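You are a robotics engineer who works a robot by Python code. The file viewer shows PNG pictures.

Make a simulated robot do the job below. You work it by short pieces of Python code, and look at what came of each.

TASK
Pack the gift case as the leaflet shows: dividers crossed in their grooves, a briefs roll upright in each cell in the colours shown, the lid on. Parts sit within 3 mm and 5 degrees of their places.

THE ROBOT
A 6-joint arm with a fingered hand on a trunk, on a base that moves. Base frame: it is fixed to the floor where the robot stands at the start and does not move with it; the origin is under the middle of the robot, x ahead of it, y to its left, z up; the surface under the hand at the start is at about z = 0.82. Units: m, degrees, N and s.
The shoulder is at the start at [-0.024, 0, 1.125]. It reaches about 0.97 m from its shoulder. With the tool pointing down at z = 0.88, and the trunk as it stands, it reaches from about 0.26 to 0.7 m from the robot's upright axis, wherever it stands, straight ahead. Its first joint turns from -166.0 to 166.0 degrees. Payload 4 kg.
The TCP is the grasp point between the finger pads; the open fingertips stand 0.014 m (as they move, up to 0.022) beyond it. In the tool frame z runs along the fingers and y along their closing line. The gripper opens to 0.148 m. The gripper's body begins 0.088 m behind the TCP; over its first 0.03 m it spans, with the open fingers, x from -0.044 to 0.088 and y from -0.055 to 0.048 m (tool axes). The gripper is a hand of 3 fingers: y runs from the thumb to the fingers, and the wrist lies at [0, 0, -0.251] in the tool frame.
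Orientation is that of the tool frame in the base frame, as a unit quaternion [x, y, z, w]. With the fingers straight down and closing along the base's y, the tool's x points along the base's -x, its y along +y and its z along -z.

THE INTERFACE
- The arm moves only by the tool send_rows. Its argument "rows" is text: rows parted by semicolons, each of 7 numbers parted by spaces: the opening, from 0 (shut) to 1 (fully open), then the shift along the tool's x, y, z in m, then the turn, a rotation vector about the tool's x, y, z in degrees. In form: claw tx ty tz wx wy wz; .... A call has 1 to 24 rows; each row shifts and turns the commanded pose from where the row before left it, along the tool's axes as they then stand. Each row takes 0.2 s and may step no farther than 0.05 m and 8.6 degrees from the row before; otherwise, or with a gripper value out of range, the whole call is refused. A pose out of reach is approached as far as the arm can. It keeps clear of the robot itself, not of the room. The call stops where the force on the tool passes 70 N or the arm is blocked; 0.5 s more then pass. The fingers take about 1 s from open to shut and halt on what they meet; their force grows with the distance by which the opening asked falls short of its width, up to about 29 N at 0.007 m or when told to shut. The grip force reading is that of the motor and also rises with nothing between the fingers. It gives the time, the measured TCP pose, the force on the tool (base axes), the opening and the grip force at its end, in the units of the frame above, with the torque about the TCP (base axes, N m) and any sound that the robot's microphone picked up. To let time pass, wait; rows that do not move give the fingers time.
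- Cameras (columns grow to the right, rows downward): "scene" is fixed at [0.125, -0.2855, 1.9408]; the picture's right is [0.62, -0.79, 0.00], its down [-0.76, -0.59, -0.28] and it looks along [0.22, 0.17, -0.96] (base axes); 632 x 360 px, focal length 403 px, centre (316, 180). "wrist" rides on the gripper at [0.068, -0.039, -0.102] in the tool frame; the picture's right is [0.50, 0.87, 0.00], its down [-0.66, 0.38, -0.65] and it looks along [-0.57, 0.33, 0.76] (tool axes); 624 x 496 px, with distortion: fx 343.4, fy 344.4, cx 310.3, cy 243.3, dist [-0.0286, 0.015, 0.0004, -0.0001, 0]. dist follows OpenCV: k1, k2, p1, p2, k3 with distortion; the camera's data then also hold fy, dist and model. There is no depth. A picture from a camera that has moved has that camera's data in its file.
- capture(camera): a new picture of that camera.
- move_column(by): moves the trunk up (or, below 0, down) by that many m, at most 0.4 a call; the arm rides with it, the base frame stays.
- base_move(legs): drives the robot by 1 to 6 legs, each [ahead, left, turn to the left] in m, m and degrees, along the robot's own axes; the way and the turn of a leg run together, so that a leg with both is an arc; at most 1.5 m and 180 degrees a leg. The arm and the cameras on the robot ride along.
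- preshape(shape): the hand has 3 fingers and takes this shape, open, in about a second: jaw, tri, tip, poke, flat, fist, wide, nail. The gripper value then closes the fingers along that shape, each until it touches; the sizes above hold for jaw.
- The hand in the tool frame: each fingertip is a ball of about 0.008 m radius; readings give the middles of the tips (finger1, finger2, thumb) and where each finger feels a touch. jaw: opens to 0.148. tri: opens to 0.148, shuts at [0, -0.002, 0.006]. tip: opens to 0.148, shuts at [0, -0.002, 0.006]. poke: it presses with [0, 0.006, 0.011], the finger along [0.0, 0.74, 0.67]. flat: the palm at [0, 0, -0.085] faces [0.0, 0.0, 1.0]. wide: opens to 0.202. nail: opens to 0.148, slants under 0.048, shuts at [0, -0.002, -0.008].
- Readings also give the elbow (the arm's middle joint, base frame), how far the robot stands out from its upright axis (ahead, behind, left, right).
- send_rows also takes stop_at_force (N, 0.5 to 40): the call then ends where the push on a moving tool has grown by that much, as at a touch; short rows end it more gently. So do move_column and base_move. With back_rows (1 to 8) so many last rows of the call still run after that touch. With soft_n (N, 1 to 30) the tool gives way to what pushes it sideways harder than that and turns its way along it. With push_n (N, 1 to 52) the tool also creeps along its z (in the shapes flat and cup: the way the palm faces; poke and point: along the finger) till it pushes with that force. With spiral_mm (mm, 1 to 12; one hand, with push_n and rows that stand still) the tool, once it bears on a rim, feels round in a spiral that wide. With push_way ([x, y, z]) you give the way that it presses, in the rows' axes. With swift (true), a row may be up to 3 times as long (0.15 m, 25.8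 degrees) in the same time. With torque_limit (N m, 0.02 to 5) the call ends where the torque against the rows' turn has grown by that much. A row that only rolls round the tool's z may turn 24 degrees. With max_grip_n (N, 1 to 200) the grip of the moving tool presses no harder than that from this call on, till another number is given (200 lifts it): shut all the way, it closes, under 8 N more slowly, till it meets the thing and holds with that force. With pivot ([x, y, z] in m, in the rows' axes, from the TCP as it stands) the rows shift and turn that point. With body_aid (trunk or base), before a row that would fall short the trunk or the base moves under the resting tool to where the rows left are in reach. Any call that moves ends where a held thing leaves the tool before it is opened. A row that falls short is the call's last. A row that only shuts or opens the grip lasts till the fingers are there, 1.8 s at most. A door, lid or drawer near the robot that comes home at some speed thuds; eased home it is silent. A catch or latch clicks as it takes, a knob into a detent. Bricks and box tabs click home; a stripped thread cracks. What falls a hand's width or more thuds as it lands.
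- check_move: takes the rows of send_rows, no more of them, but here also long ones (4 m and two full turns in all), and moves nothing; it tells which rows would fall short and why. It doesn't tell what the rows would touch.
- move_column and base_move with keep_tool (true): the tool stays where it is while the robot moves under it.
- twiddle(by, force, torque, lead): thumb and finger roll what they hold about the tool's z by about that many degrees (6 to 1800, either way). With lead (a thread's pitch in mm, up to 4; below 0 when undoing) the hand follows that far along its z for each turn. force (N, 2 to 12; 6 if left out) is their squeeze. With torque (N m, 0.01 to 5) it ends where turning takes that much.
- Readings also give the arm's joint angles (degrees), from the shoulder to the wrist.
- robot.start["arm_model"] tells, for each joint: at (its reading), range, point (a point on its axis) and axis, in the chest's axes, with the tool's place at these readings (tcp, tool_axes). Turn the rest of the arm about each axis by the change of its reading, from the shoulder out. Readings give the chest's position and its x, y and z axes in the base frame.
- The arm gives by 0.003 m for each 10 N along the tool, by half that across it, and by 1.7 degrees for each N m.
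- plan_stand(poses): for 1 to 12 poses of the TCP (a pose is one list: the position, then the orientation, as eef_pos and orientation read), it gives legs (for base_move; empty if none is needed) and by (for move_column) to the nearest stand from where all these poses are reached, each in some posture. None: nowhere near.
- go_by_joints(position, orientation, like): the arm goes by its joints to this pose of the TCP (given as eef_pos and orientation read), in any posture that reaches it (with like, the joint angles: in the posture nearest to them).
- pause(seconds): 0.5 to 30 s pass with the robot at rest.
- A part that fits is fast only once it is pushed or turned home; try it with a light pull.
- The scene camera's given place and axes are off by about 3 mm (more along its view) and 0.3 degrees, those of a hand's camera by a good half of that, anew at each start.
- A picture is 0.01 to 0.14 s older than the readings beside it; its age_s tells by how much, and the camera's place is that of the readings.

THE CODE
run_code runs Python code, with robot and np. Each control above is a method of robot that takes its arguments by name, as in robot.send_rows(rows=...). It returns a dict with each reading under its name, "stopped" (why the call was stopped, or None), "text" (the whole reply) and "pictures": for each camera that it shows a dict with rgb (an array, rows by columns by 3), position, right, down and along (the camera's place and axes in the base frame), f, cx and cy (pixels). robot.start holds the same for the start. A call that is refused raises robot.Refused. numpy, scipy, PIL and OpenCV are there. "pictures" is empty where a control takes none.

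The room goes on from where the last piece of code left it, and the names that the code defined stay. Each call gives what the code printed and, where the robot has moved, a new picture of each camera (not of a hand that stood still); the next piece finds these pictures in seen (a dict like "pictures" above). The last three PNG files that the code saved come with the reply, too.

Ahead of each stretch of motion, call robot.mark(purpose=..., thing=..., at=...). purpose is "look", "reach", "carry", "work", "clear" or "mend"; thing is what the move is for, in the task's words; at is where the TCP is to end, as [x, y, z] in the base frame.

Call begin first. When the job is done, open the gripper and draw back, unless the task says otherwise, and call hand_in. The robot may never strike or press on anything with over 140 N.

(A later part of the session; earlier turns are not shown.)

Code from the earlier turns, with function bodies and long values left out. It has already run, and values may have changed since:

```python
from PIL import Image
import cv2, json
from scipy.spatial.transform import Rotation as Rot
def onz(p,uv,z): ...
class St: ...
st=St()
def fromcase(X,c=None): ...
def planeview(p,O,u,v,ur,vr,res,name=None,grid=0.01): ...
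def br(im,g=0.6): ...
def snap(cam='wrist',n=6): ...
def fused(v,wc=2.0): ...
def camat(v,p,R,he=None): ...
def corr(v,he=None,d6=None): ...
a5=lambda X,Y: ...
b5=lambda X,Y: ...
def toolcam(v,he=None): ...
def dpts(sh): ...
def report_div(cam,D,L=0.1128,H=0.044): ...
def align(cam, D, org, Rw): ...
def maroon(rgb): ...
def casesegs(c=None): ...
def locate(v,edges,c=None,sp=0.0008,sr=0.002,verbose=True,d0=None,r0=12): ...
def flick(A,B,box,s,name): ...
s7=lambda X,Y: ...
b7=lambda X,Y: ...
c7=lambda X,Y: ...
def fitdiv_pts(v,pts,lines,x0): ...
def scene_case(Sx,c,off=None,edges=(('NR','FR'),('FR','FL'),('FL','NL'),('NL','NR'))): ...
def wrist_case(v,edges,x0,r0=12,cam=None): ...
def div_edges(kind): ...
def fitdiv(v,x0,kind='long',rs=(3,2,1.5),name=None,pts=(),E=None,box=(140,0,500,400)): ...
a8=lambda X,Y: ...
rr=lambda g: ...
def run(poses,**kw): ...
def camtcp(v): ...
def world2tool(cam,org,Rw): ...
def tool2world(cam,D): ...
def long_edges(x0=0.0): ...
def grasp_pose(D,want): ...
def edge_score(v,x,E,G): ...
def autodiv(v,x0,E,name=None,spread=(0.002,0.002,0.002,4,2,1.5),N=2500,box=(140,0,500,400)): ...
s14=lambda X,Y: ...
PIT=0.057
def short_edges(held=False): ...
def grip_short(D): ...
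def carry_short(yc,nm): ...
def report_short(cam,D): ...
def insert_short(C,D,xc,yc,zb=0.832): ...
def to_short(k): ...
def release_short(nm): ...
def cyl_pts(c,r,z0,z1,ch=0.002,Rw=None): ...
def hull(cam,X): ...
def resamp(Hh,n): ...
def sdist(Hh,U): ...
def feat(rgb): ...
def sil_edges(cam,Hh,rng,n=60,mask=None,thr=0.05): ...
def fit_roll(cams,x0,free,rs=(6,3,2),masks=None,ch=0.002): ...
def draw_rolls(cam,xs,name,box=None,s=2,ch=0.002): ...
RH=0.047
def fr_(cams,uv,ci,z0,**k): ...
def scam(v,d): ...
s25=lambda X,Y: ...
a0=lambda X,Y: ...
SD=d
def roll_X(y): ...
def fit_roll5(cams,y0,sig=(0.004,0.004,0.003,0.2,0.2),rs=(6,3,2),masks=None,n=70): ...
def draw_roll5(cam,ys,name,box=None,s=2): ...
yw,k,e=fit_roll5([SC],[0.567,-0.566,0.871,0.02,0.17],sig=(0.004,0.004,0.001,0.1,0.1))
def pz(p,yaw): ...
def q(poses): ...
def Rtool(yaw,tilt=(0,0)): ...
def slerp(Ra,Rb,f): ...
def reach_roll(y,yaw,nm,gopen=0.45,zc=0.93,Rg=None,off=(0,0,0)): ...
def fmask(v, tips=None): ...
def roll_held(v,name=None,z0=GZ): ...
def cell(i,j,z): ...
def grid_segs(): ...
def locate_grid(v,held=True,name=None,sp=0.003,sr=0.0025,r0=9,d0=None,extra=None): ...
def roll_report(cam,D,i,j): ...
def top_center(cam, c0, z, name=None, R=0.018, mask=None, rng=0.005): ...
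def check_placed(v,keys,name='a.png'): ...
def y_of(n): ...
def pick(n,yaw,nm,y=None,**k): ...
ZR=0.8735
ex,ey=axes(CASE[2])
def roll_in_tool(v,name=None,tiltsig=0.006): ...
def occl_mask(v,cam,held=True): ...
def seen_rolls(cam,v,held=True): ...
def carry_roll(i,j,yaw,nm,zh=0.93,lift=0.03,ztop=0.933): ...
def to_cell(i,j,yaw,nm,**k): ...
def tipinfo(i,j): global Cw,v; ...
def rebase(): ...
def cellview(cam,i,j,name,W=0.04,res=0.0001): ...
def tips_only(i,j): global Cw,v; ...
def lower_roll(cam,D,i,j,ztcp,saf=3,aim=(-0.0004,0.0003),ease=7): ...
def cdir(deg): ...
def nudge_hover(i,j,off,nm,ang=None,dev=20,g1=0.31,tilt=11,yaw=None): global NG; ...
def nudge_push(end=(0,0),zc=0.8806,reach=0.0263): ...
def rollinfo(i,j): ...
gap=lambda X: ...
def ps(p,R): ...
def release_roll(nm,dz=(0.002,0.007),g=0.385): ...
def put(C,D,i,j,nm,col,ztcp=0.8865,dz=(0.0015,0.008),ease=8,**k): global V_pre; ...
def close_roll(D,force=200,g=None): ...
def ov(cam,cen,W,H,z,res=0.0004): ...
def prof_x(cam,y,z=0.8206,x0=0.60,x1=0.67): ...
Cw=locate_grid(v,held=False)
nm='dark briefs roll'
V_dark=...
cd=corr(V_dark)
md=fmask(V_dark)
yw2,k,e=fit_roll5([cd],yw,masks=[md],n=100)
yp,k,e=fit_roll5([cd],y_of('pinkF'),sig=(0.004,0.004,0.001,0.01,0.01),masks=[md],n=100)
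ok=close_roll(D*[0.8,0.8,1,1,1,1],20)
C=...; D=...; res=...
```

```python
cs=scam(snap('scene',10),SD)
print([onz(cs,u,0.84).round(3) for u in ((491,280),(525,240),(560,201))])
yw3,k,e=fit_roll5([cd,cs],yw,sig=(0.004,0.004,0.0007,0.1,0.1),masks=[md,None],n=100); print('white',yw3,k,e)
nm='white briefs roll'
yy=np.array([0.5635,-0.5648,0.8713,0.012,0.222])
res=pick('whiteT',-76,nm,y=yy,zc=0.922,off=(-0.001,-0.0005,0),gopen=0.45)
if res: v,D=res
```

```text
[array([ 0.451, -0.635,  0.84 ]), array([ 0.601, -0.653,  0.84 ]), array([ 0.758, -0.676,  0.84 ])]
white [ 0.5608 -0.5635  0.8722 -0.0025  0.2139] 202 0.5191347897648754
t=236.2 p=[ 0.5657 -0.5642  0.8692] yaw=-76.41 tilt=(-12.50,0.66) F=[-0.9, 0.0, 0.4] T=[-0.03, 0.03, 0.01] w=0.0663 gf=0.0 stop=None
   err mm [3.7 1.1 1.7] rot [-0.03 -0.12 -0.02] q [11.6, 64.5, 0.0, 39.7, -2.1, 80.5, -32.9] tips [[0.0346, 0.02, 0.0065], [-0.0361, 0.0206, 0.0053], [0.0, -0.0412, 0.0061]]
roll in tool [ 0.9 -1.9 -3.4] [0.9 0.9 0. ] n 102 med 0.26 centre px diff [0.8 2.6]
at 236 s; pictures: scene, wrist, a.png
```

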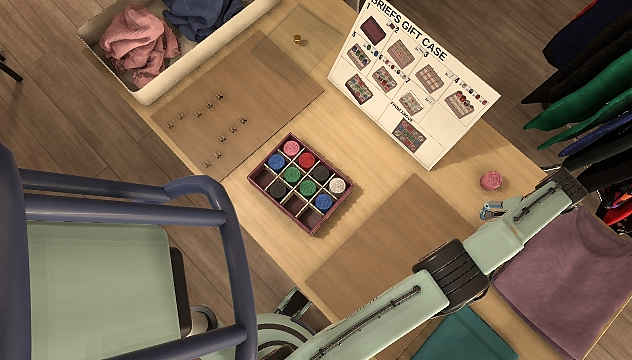

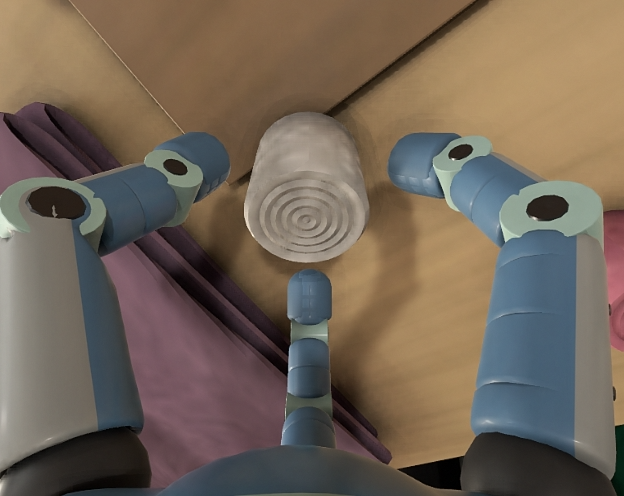

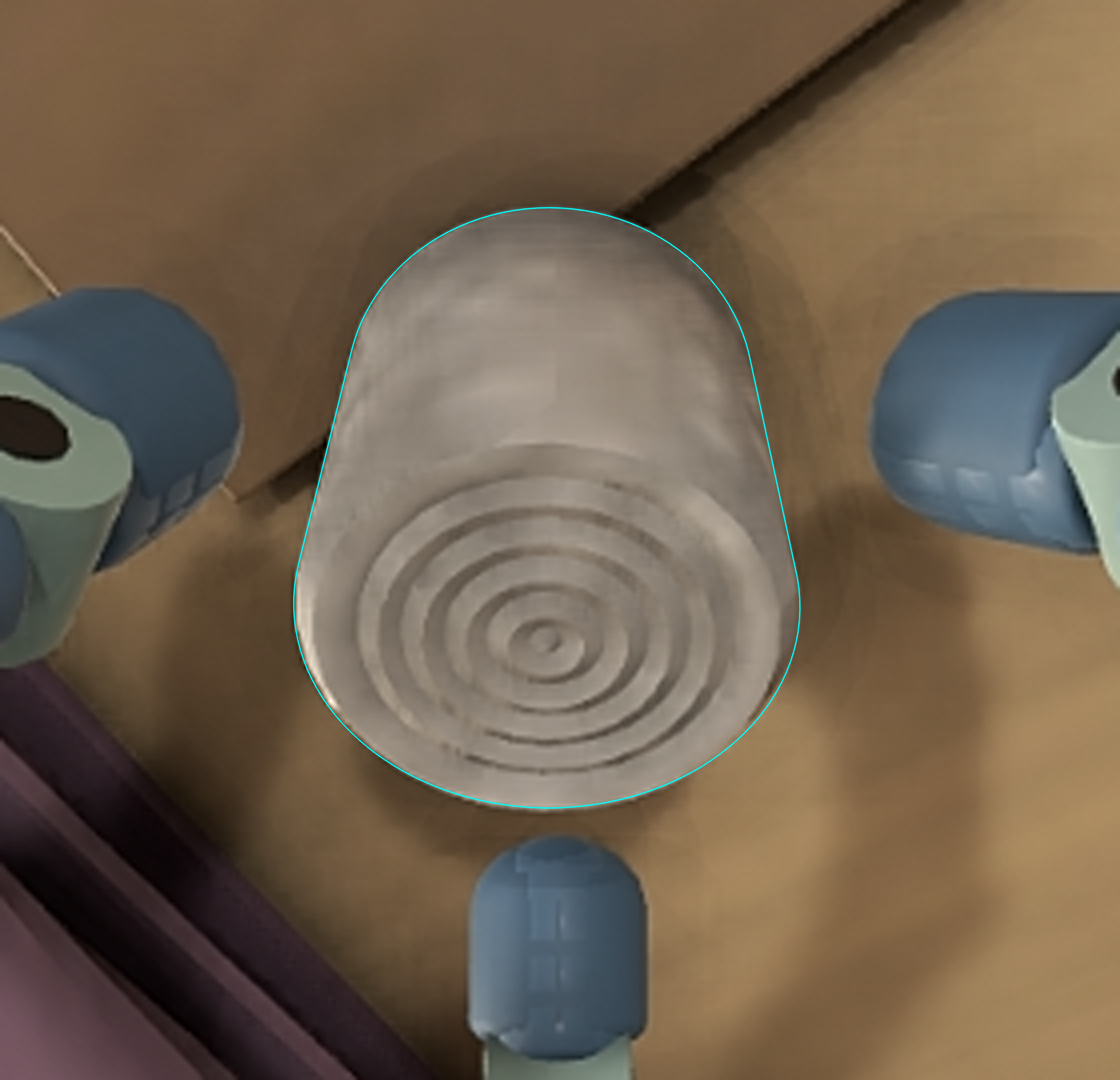

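```python
S_nine=scam(snap('scene',12),SD)
ok=close_roll(D*[0.8,0.8,1,1,1,1],20); print(ok)
if ok:
    res=to_cell(-1,1.5,-138,nm,zh=0.931,ztop=0.934)
    if res: v,D,C=res
```

```text
t=237.8 p=[ 0.5639 -0.5642  0.8688] yaw=-76.41 tilt=(-12.57,0.57) F=[-0.1, 0.5, -0.5] T=[0.05, -0.04, 0.0] w=0.0428 gf=20.2 stop=None
   err mm [3.4 0.7 0.6] rot [-0.12 -0.05 -0.01] q [11.7, 64.0, 0.0, 40.7, -2.1, 80.0, -32.9] tips [[0.0255, 0.0142, 0.005], [-0.0241, 0.0141, 0.0053], [-0.0001, -0.0287, 0.0046]]
    touch: [[0.0202, 0.0115, 0.0052], [-0.0204, 0.012, 0.0052], [-0.0004, -0.0228, 0.0051]]
True
t=242.7 p=[0.2936 0.0177 0.9318] yaw=-137.91 tilt=(-0.11,-0.04) F=[0.1, 0.8, -0.1] T=[-0.05, 0.01, 0.01] w=0.0431 gf=20.3 stop=None
   err mm [1.6 0.4 0.8] rot [-0.04  0.11  0.09] q [-55.0, 28.3, 0.0, 106.5, -9.4, 41.3, 102.0] tips [[0.0244, 0.0139, 0.005], [-0.0241, 0.0141, 0.0053], [-0.0001, -0.0287, 0.0046]]
    touch: [[0.0195, 0.014, 0.0039], [-0.02, 0.0121, 0.0051], [0.0003, -0.0229, 0.0048]]
held roll top [ 0.1  0.3 -4. ] tilt [1.1 1.1] bottom [ 0.9 -0.6 43. ] n 77 med 0.2
dividers [[-0.0, 0.3], [0.0, 0.4], [0.0, 0.0], [-0.0, -0.0], [-0.0, -0.0]] grid d [2.1 0.3 2. ] [-0.04 -0.01  0.07] n 82 med 0.07 sd [0.26 0.36 0.34]
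vs cell: top [  2.8   0.5 937.7] bottom [  2.7   1.7 890.7] tcp [  2.5   0.6 933.7]
   (1, 1.5) pink off [-0.4 -2.1] score 0.62 slope [ 0.56 -0.48]
   (0, 1.5) blue off [-0.7  3. ] score 0.48 slope [ 0.21 -0.45]
at 243 s; pictures: scene, wrist, a.png, b.png
```

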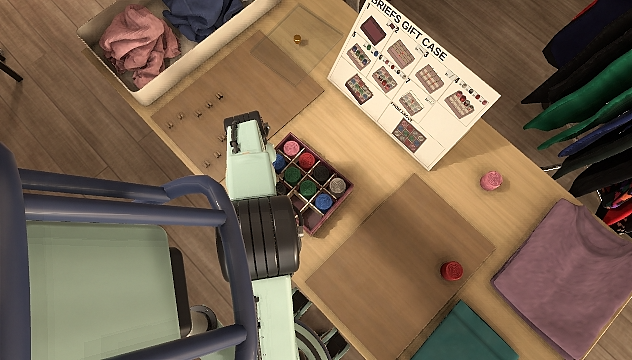

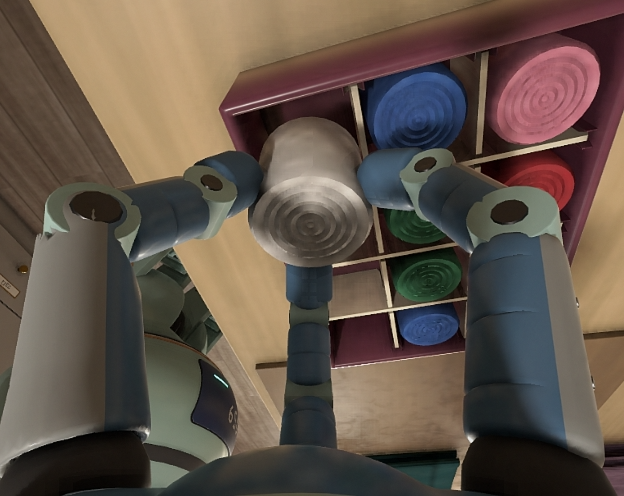

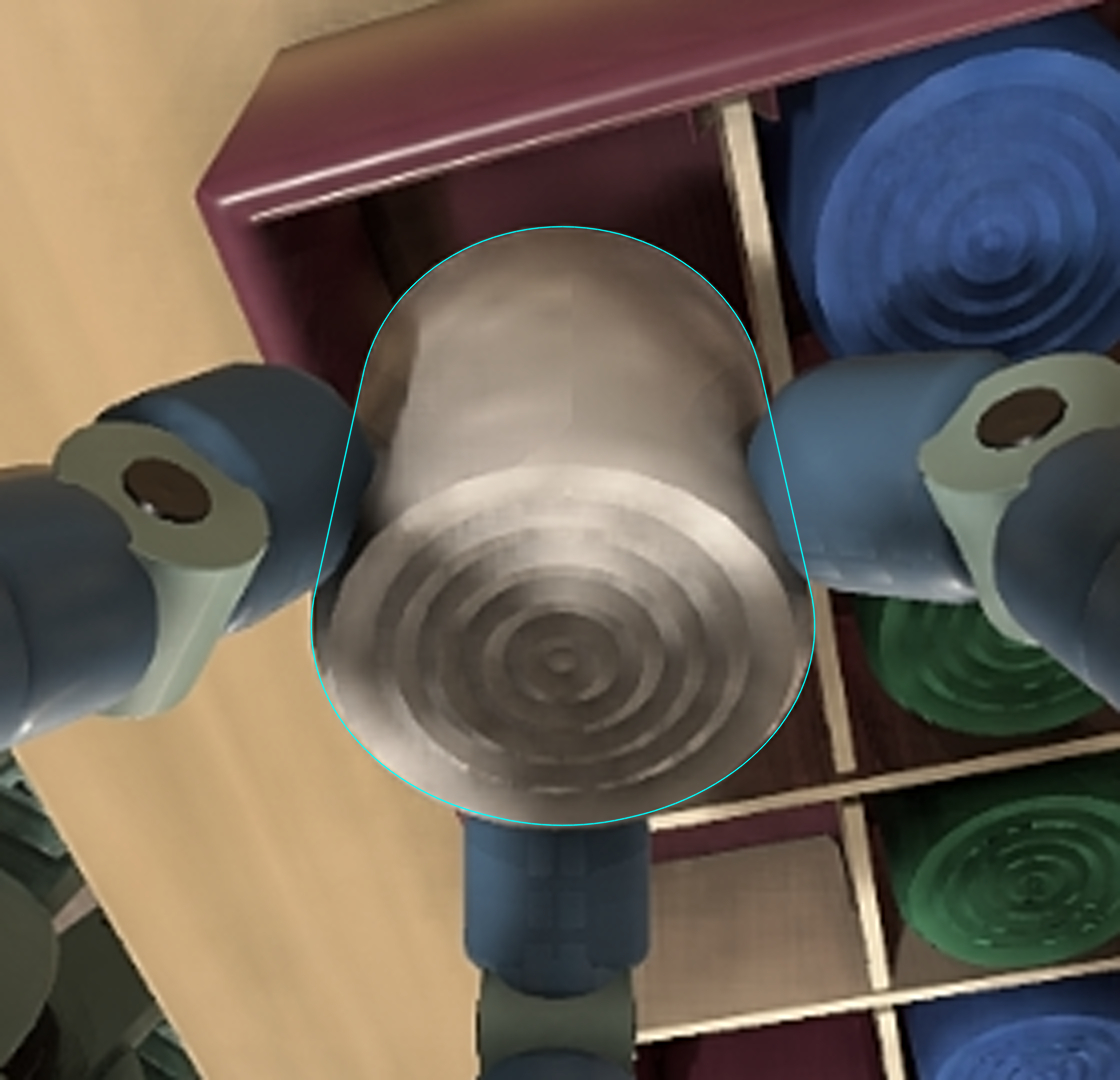

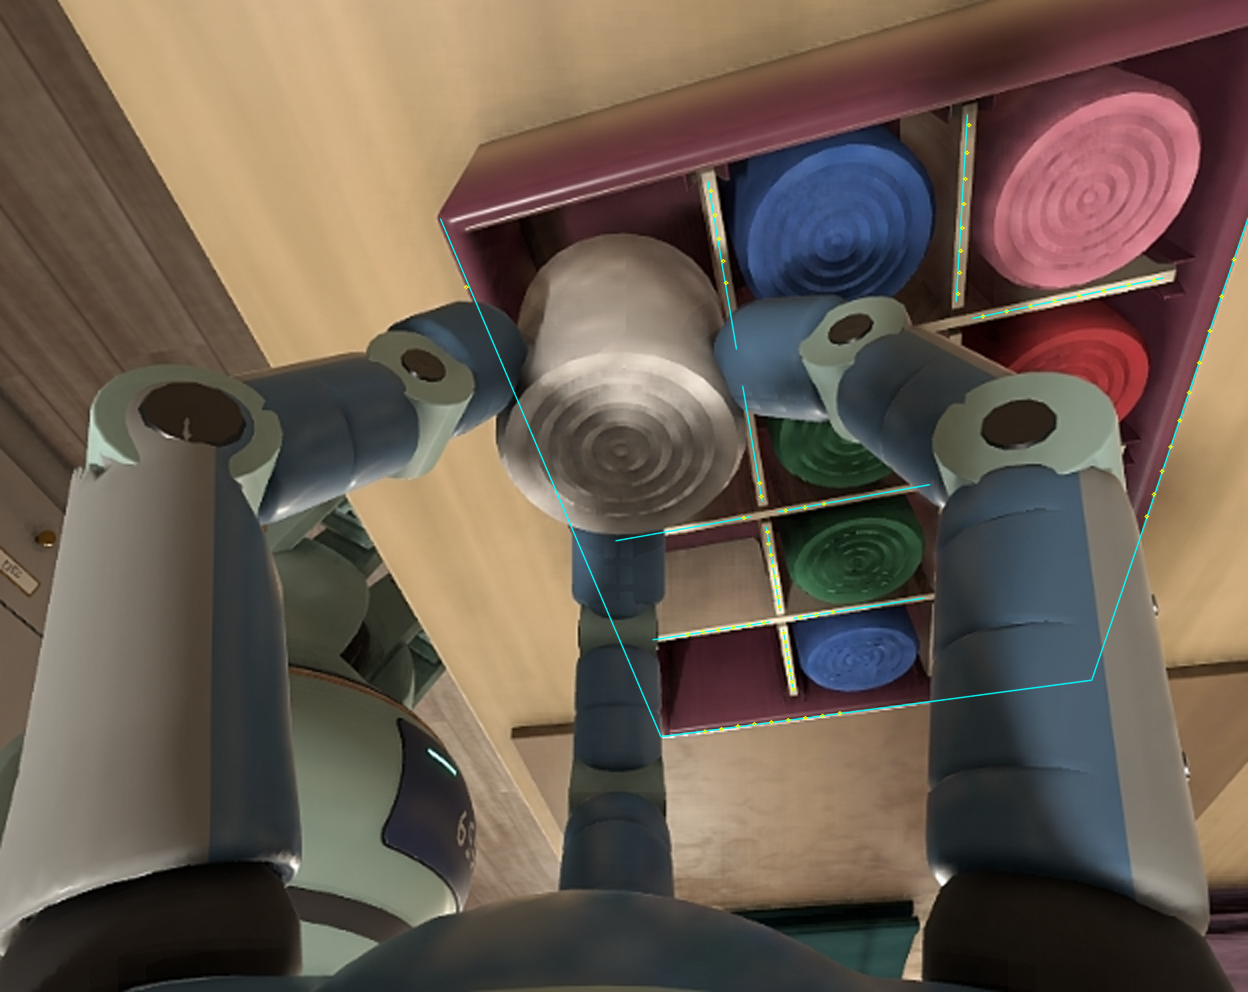

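```python
def lower_roll(cam,D,i,j,ztcp,saf=3,aim=(-0.0004,0.0003),ease=7):
    p,R=cam['T']; Rw=R*Rot.from_rotvec(D[3:]); ax=Rw.apply([0,0,1]); rv=np.cross(ax,[0,0,-1.]); g=st.g
    if np.linalg.norm(rv)<np.radians(0.9): rv=rv*0
    Rc=Rot.from_rotvec(rv); mid=p+(Rc*R).apply(D[:3]+Rot.from_rotvec(D[3:]).apply([0,0,RH*0.55]))
    dxy=cell(i,j,0)+aim[0]*ex+aim[1]*ey-mid; dxy[2]=0; p_=st.p+dxy; dz=ztcp-p[2]; Rn=Rc*st.R
    n=int(np.ceil(-dz/0.0049)); pl=[(p_+[0,0,dz*k/n]-dxy*max(0,1-k/2),slerp(st.R,Rn,min(1,k/2)),g) for k in range(1,n+1)]
    return run(pl,stop_at_force=saf,max_grip_n=ease)
print(put(C,D,-1,1.5,nm,'white',ztcp=0.8925,aim=(0.0003,-0.0003),dz=(0.002,0.008)))
```

```text
t=244.9 p=[0.2908 0.0178 0.8894] yaw=-137.92 tilt=(0.00,-1.60) F=[0.3, 0.0, -0.6] T=[0.01, -0.02, 0.02] w=0.0432 gf=8.3 stop=None
   err mm [ 1.3  1.2 -0.4] rot [-0.13  0.04  0.09] q [-55.2, 33.3, 0.0, 106.7, -12.1, 37.4, 104.9] tips [[0.025, 0.0155, 0.005], [-0.0256, 0.0146, 0.0062], [-0.0001, -0.0287, 0.0046]]
    touch: [[0.0203, 0.0128, 0.0061], [-0.0193, 0.0133, 0.0056], [0.0006, -0.0221, 0.0047]]
dividers [[0.1, 0.4], [0.0, 0.4], [0.0, 0.0], [-0.0, 0.0], [0.0, 0.0]] grid d [2.2 0.2 0.9] [-0.02 -0.04  0.08] n 77 med 0.08 sd [0.3  0.43 0.31]
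vs cell: top [  0.3  -0.2 895. ] bottom [  0.4  -0.2 848. ] tcp [  0.1  -0.1 891. ]
t=245.8 p=[0.2923 0.0182 0.8987] yaw=-138.03 tilt=(-0.00,-1.60) F=[-0.7, 0.5, -0.3] T=[0.01, 0.01, -0.01] w=0.0553 gf=0.1 stop=None
   err mm [2.8 1.6 0.9] rot [-0.13  0.04 -0.02] q [-55.3, 32.3, 0.0, 106.6, -11.8, 38.4, 104.7] tips [[0.0307, 0.0185, 0.0055], [-0.0308, 0.0189, 0.0062], [-0.0001, -0.0346, 0.0062]]
dividers [[0.4, 0.8], [0.0, 0.7], [0.1, 0.0], [-0.0, 0.0], [-0.1, -0.1]] grid d [ 2.2 -0.4  0.4] [-0.08 -0.02  0.02] n 90 med 0.11 sd [0.17 0.29 0.27]
(-1, 1.5) white off mm [ 4.5 -4. ] score 0.57
   (1, 1.5) pink off [-0.6 -2.4] score 0.47 slope [ 0.74 -0.63]
   (0, 0.5) green off [0.7 1. ] score 0.51 slope [ 0.3  -1.06]
   (-1, 0.5) dark off [-1.9  0.9] score 0.56 slope [-0.18 -1.06]
   (-1, 1.5) white off [ 4.5 -4. ] score 0.57 slope [-0.13 -0.65]
[ 4.5 -4. ]
at 246 s; pictures: scene, wrist, c.png
```

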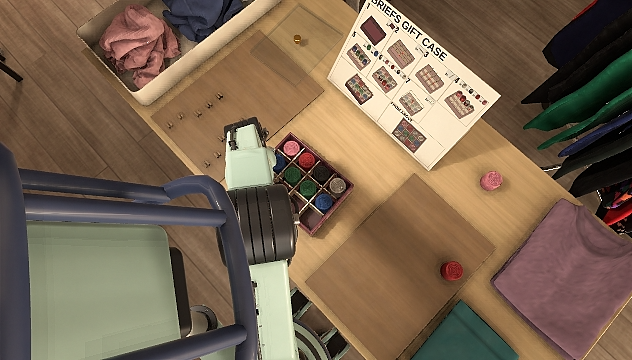

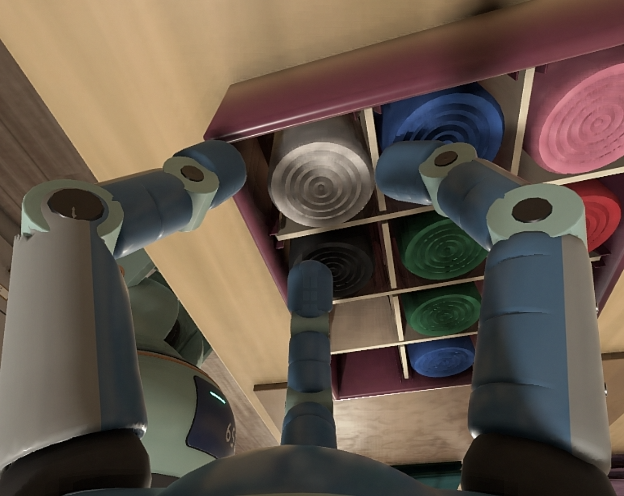

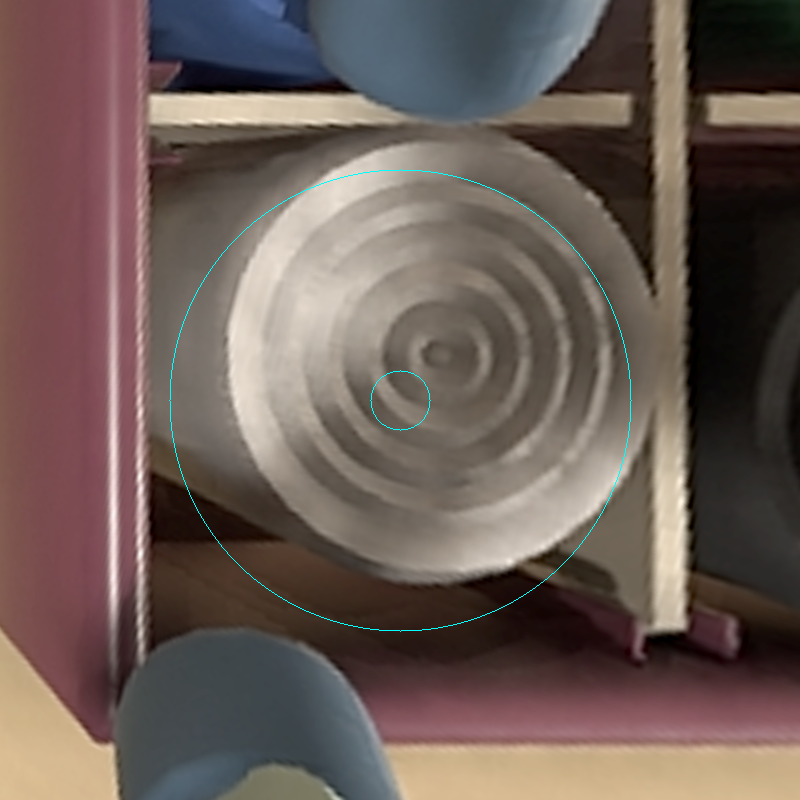

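```python
r=nudge_hover(-1,1.5,(4.5,-4.0),nm,ang=-42,dev=25)
seen_rolls(Cw,v,False)
```

```text
dividers [[0.4, 0.8], [0.0, 0.7], [0.1, 0.0], [-0.0, 0.0], [-0.1, -0.1]] grid d [ 2.2 -0.4  0.4] [-0.08 -0.02  0.02] n 90 med 0.10 sd [0.17 0.29 0.27]
finger 0 yaw -170.22074484854153 ang -42
t=247.4 p=[0.2918 0.0042 0.8973] yaw=-169.73 tilt=(-10.40,3.80) F=[-0.2, -0.1, 0.9] T=[0.0, 0.01, 0.02] w=0.0466 gf=0.0 stop=None
   err mm [1.7 1.4 1.2] rot [0.03 0.14 0.02] q [-48.4, 33.1, 0.0, 105.0, 5.9, 42.6, 116.2] tips [[0.0259, 0.0146, 0.0055], [-0.026, 0.015, 0.0063], [0.0, -0.0307, 0.006]]
dividers [[-0.0, 0.0], [-0.1, 0.1], [0.0, 0.0], [0.1, -0.1], [0.0, -0.2]] grid d [ 2.  -0.1  1. ] [-0.11  0.01 -0.01] n 62 med 0.11 sd [0.22 0.27 0.36]
[[ 28.3 -22.1 886.8]
 [-21.5 -34.4 894.7]
 [ -6.4  16.  895. ]]
   (0, -1.5) blue off [ 4.4 -1.5] score 0.31 slope [-0.13 -1.75]
   (0, 1.5) blue off [-0.6  2.2] score 0.55 slope [-0.17 -0.26]
   (-1, 0.5) dark off [-2.7  1. ] score 0.48 slope [-0.68 -0.76]
   (-1, 1.5) white off [ 3.8 -3.5] score 0.55 slope [-0.62 -0.31]
at 247 s; pictures: scene, wrist
```

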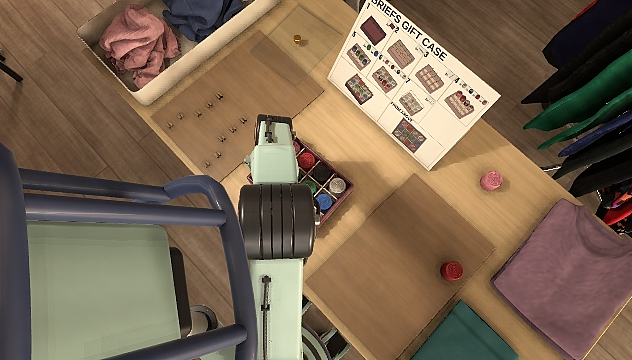

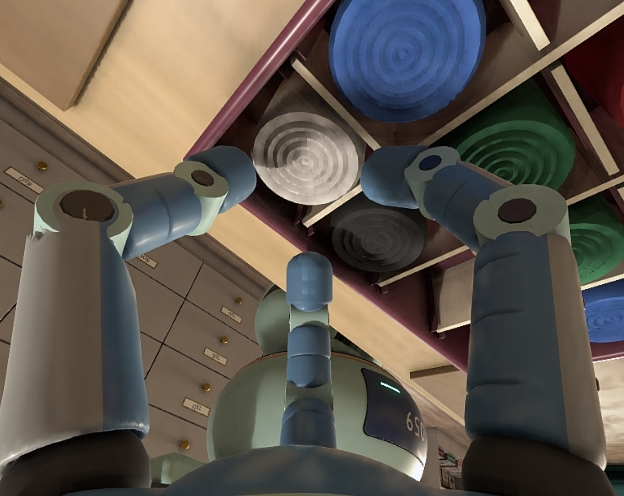

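```python
r=nudge_push(zc=0.8812,reach=0.0260,end=(-0.5,0.3))
seen_rolls(Cw,v,False)
```

```text
t=249.3 p=[0.2814 0.0103 0.8903] yaw=-169.63 tilt=(-10.28,3.69) F=[0.2, 0.3, -0.4] T=[-0.02, -0.01, 0.0] w=0.0454 gf=0.0 stop=None
   err mm [ 1.3  1.2 -0.2] rot [-0.07  0.01  0.14] q [-49.7, 33.5, 0.0, 105.8, 6.0, 41.3, 117.2] tips [[0.0262, 0.0156, 0.0058], [-0.0275, 0.0148, 0.0062], [0.0, -0.0307, 0.006]]
dividers [[-0.0, 0.1], [0.0, 0.1], [0.0, 0.0], [0.1, -0.0], [0.0, -0.3]] grid d [ 1.8 -0.6  1. ] [-0.08  0.01 -0.01] n 50 med 0.12 sd [0.19 0.28 0.26]
[[ 18.3 -17.9 880.3]
 [-33.4 -29.5 889. ]
 [-16.9  21.1 888.8]]
roll [-1.8  0.3  0. ] 0.57
   (0, -0.5) green off [-0.2  0.1] score 0.38 slope [-0.08 -1.37]
   (0, 1.5) blue off [-2.2  2.2] score 0.54 slope [-0.1  -0.32]
   (0, 0.5) green off [0.2 1. ] score 0.64 slope [-0.08 -0.85]
   (-1, 0.5) dark off [-3.9  0.5] score 0.40 slope [-0.63 -0.85]
   (-1, 1.5) white off [-1.8  0.3] score 0.57 slope [-0.61 -0.34]
at 249 s; pictures: scene, wrist, a.png
```

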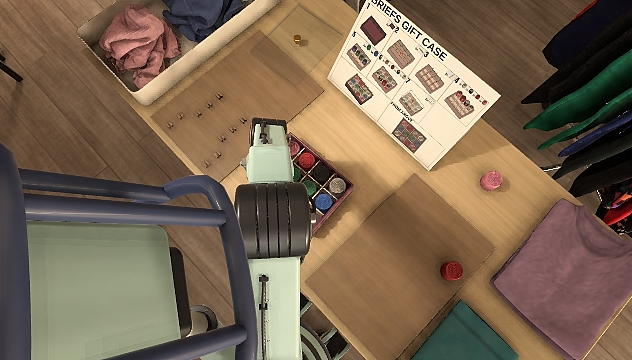

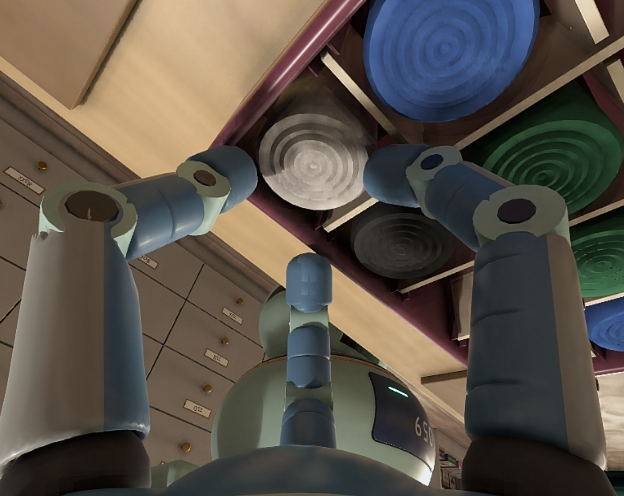

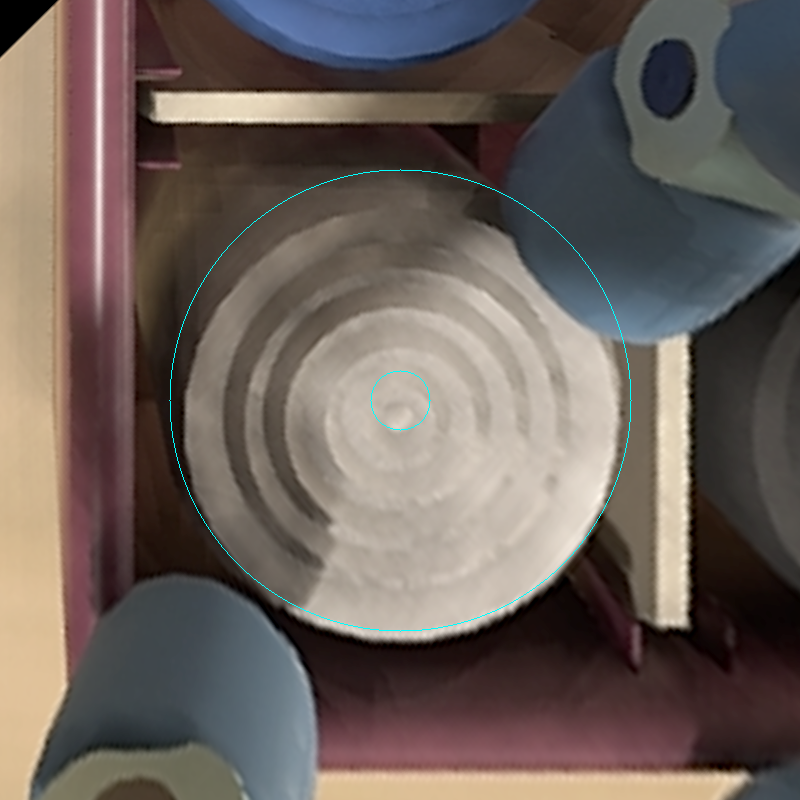

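```python
V_w2=v; nm='red briefs roll'
res=pick('redF',-153,nm,zc=0.922,off=(-0.002,-0.0005,0),gopen=0.44)
if res: v,D=res
S_ten=scam(snap('scene',16),SD)
def caseview(cam,res=0.0003): return br(planeview(cam,fromcase([0,0,ZR]),-ey,ex,(-0.125,0.125),(-0.1,0.1),res,grid=0),0.7)
A=[caseview(c_) for c_ in (S_nine,S_ten)]
for a_ in A:
    for i in (-1,0,1):
        for j in (-1.5,-0.5,0.5,1.5): cv2.circle(a_,(int(round((-j*PIT+0.125)/0.0003)),int(round((0.1-i*PIT)/0.0003))),int(0.0228/0.0003),(0,255,255),1)
Image.fromarray(np.hstack(A)).save('b.png')
```

```text
t=253.2 p=[ 0.405  -0.5336  0.8751] yaw=-153.04 tilt=(0.22,0.05) F=[0.0, -0.3, -0.1] T=[0.0, 0.02, -0.02] w=0.0636 gf=0.0 stop=None
   err mm [3.1 0.9 2.5] rot [ 0.05 -0.22 -0.04] q [16.3, 32.0, 0.0, 107.0, 4.1, 33.6, 35.7] tips [[0.0354, 0.0203, 0.0061], [-0.0353, 0.0199, 0.0056], [-0.0005, -0.0396, 0.0061]]
roll in tool [-4.  -1.  -2.5] [ 0.  -0.2  0. ] n 98 med 0.14 centre px diff [-0.2  1.5]
at 253 s; pictures: scene, wrist, a.png, b.png
```

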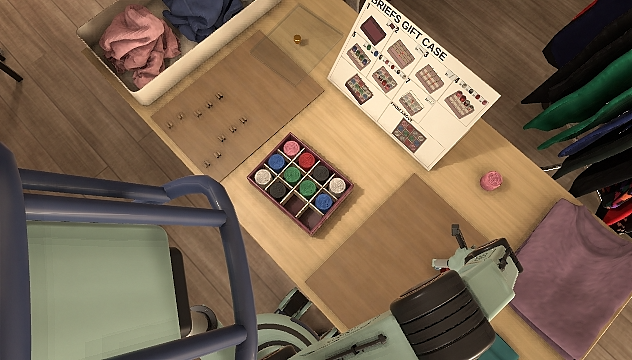

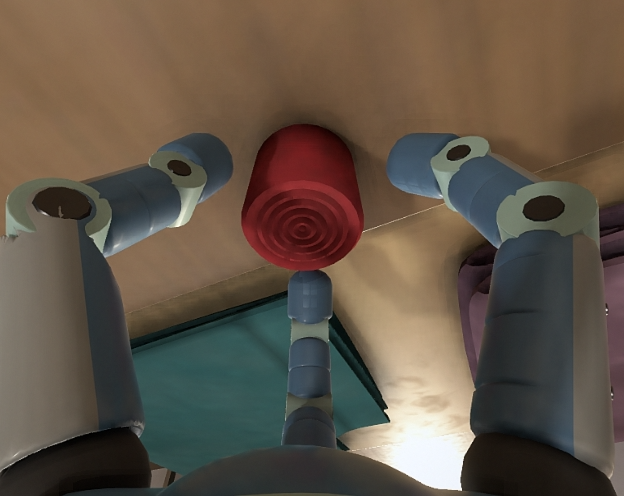

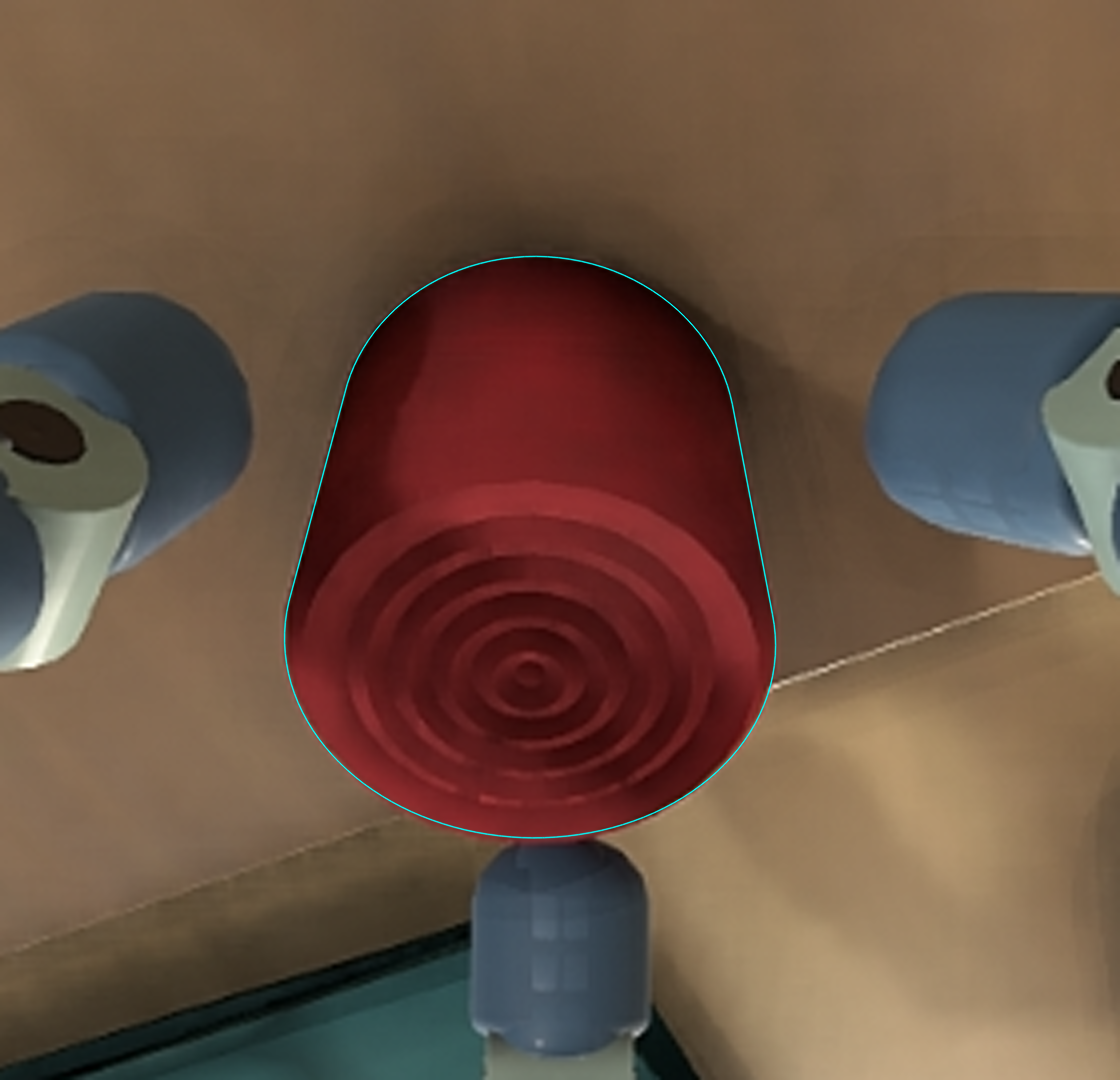

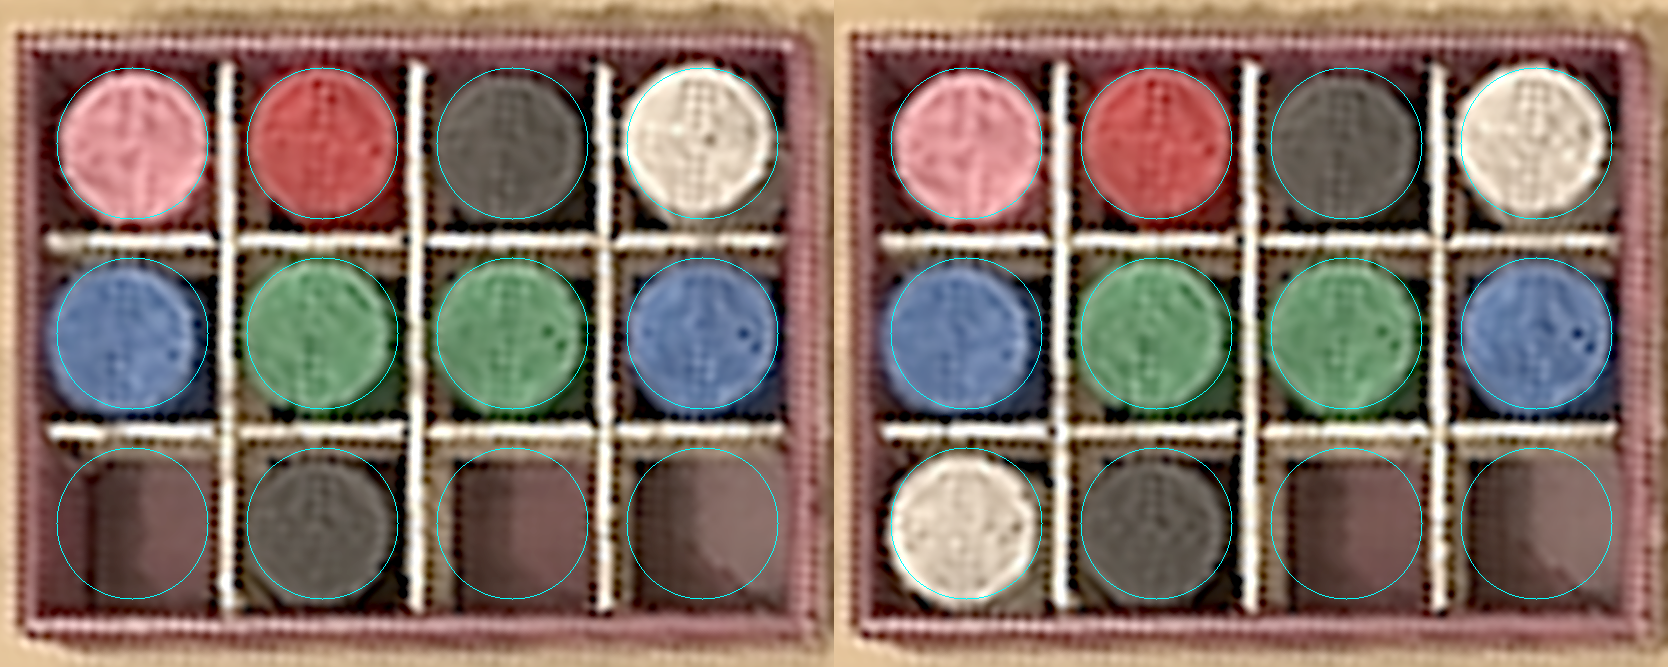

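```python
ok=close_roll(D*[0.8,0.8,1,1,1,1],20); print(ok)
if ok:
    res=to_cell(-1,-0.5,-153,nm,zh=0.931,ztop=0.934)
    if res: v,D,C=res
```

```text
t=254.8 p=[ 0.4015 -0.5355  0.8739] yaw=-153.04 tilt=(0.22,0.05) F=[0.0, -0.3, 0.1] T=[-0.05, -0.01, 0.03] w=0.0427 gf=19.7 stop=None
   err mm [ 2.8 -0.2  1.8] rot [ 0.05 -0.22 -0.04] q [16.5, 31.9, 0.0, 107.4, 4.2, 33.3, 35.4] tips [[0.0231, 0.0139, 0.0049], [-0.0252, 0.015, 0.0052], [0.0, -0.0274, 0.0051]]
    touch: [[0.0193, 0.0109, 0.0051], [-0.0212, 0.012, 0.005], [-0.0011, -0.0223, 0.0048]]
True
t=258.7 p=[ 0.2862 -0.096   0.9316] yaw=-153.07 tilt=(0.25,-0.06) F=[-0.3, 0.0, -0.9] T=[0.01, 0.0, 0.02] w=0.0427 gf=19.9 stop=None
   err mm [0.7 0.5 0.6] rot [-0.06 -0.25 -0.07] q [-44.7, 18.6, 0.0, 123.1, -10.0, 33.1, 108.1] tips [[0.0231, 0.0139, 0.0049], [-0.0261, 0.0147, 0.0052], [0.0, -0.0274, 0.0051]]
    touch: [[0.0189, 0.0114, 0.0044], [-0.0218, 0.013, 0.0051], [-0.0009, -0.0233, 0.0044]]
held roll top [-1.7  0.7 -4.2] tilt [0.5 0.5] bottom [-1.3  0.3 42.8] n 79 med 0.55
dividers [[0.4, 0.3], [0.2, 0.1], [-0.0, -0.0], [-0.7, -0.6], [0.0, 0.0]] grid d [ 2.3 -1.5  0.2] [-0.08  0.   -0.01] n 84 med 0.09 sd [0.19 0.39 0.34]
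vs cell: top [  1.3  -2.5 936.2] bottom [  1.6  -2.1 889.2] tcp [  2.5  -1.1 932. ]
   (1, -0.5) dark off [-1.3 -1. ] score 0.58 slope [ 0.44 -0.42]
   (1, -1.5) white off [ 1.8 -0.1] score 0.56 slope [ 0.46 -0.77]
   (0, -0.5) green off [ 0.3 -0.1] score 0.59 slope [ 0.1  -0.41]
   (-1, 0.5) dark off [-2.  -0.1] score 0.68 slope [-0.27 -0.06]
at 259 s; pictures: scene, wrist, a.png, b.png
```

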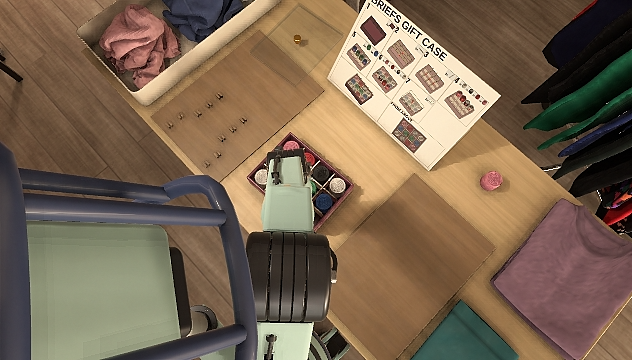

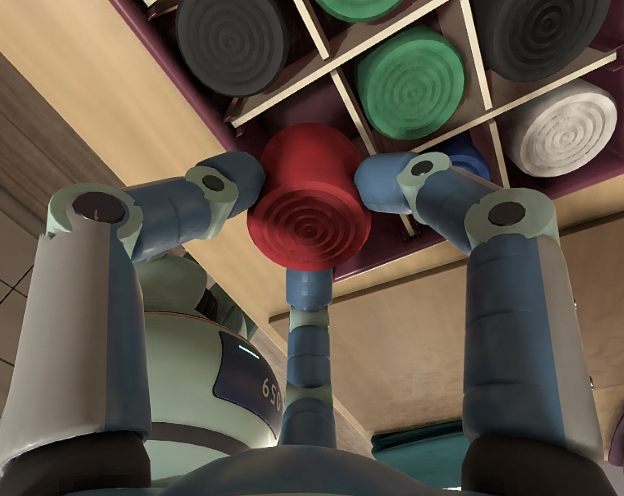

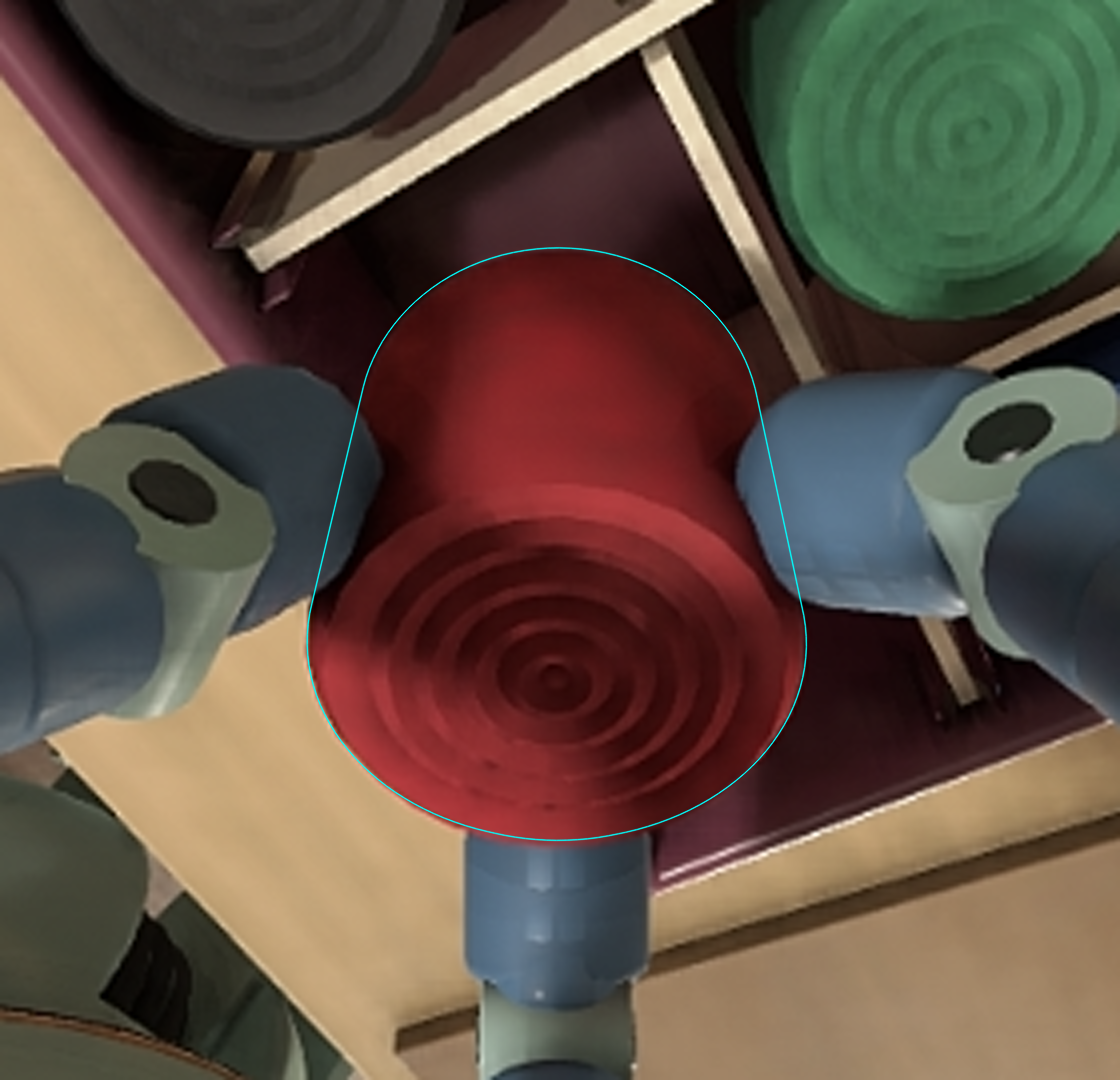

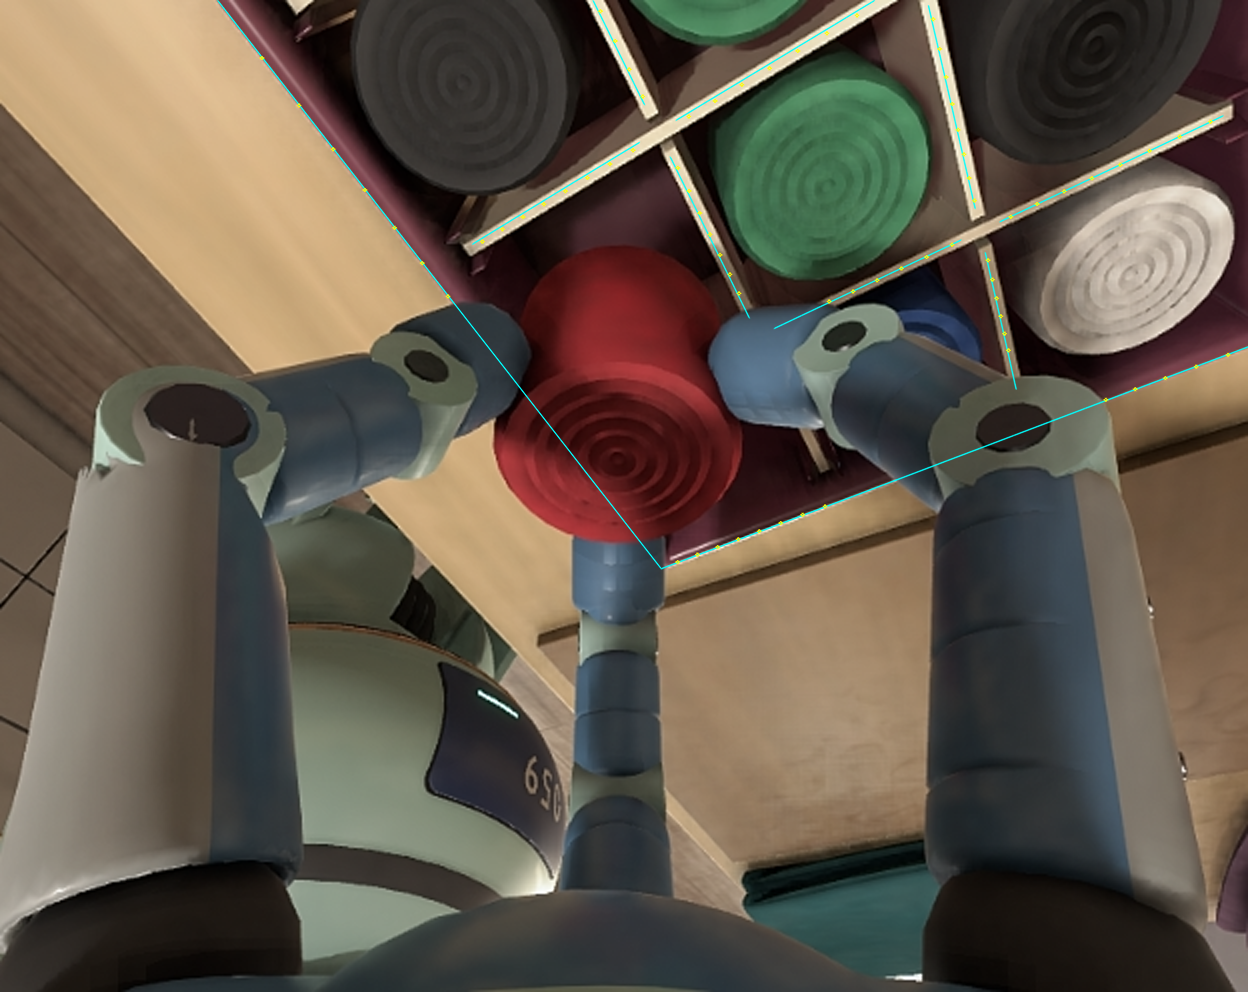

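```python
print(put(C,D,-1,-0.5,nm,'red',ztcp=0.8895,aim=(0.0002,-0.0002),dz=(0.002,0.008)))
```

```text
t=260.8 p=[ 0.2851 -0.0939  0.8901] yaw=-153.07 tilt=(0.22,0.05) F=[0.1, -0.2, -0.9] T=[0.0, 0.0, 0.01] w=0.0425 gf=8.1 stop=None
   err mm [0.7 0.5 1.6] rot [ 0.05 -0.22 -0.07] q [-44.5, 24.3, 0.0, 123.6, -11.9, 27.0, 110.1] tips [[0.0234, 0.0142, 0.0056], [-0.0261, 0.0147, 0.0052], [0.0005, -0.0282, 0.0066]]
    touch: [[0.0189, 0.0113, 0.0065], [-0.0218, 0.0121, 0.0048], [-0.0007, -0.0233, 0.0064]]
dividers [[0.2, 0.5], [0.3, 0.3], [0.1, 0.2], [-0.3, -0.2], [-0.4, -0.0]] grid d [ 2.3 -0.5  0.5] [-0.11 -0.02 -0.03] n 64 med 0.12 sd [0.2  0.28 0.24]
vs cell: top [  0.1   0.5 894.4] bottom [  0.4   1.  847.4] tcp [  1.3   1.9 890.3]
t=261.7 p=[ 0.2861 -0.0944  0.8985] yaw=-153.04 tilt=(0.22,0.05) F=[0.4, 0.5, 1.2] T=[0.01, 0.0, 0.04] w=0.0570 gf=0.0 stop=None
   err mm [ 1.7 -0.   2. ] rot [ 0.05 -0.22 -0.04] q [-44.6, 23.1, 0.0, 123.6, -11.5, 28.1, 109.7] tips [[0.031, 0.0172, 0.0051], [-0.0316, 0.0177, 0.0068], [-0.0002, -0.036, 0.0061]]
dividers [[0.3, 0.4], [0.2, 0.1], [-0.1, 0.1], [-0.6, -0.5], [0.0, 0.0]] grid d [ 2.1 -0.9  0.3] [-0.06 -0.02  0.01] n 83 med 0.09 sd [0.17 0.34 0.26]
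(-1, -0.5) red off mm [-1.4 -0.9] score 0.54
   (1, -0.5) dark off [-1.6 -0.3] score 0.54 slope [ 0.57 -0.54]
   (1, -1.5) white off [1.8 0.1] score 0.44 slope [ 0.59 -0.98]
   (0, -0.5) green off [-1.4  4.5] score 0.37 slope [ 0.12 -0.5 ]
   (-1, 0.5) dark off [-2.   0.1] score 0.71 slope [-0.33 -0.09]
   (-1, -0.5) red off [-1.4 -0.9] score 0.54 slope [-0.33 -0.54]
[-1.4 -0.9]
at 262 s; pictures: scene, wrist, c.png
```

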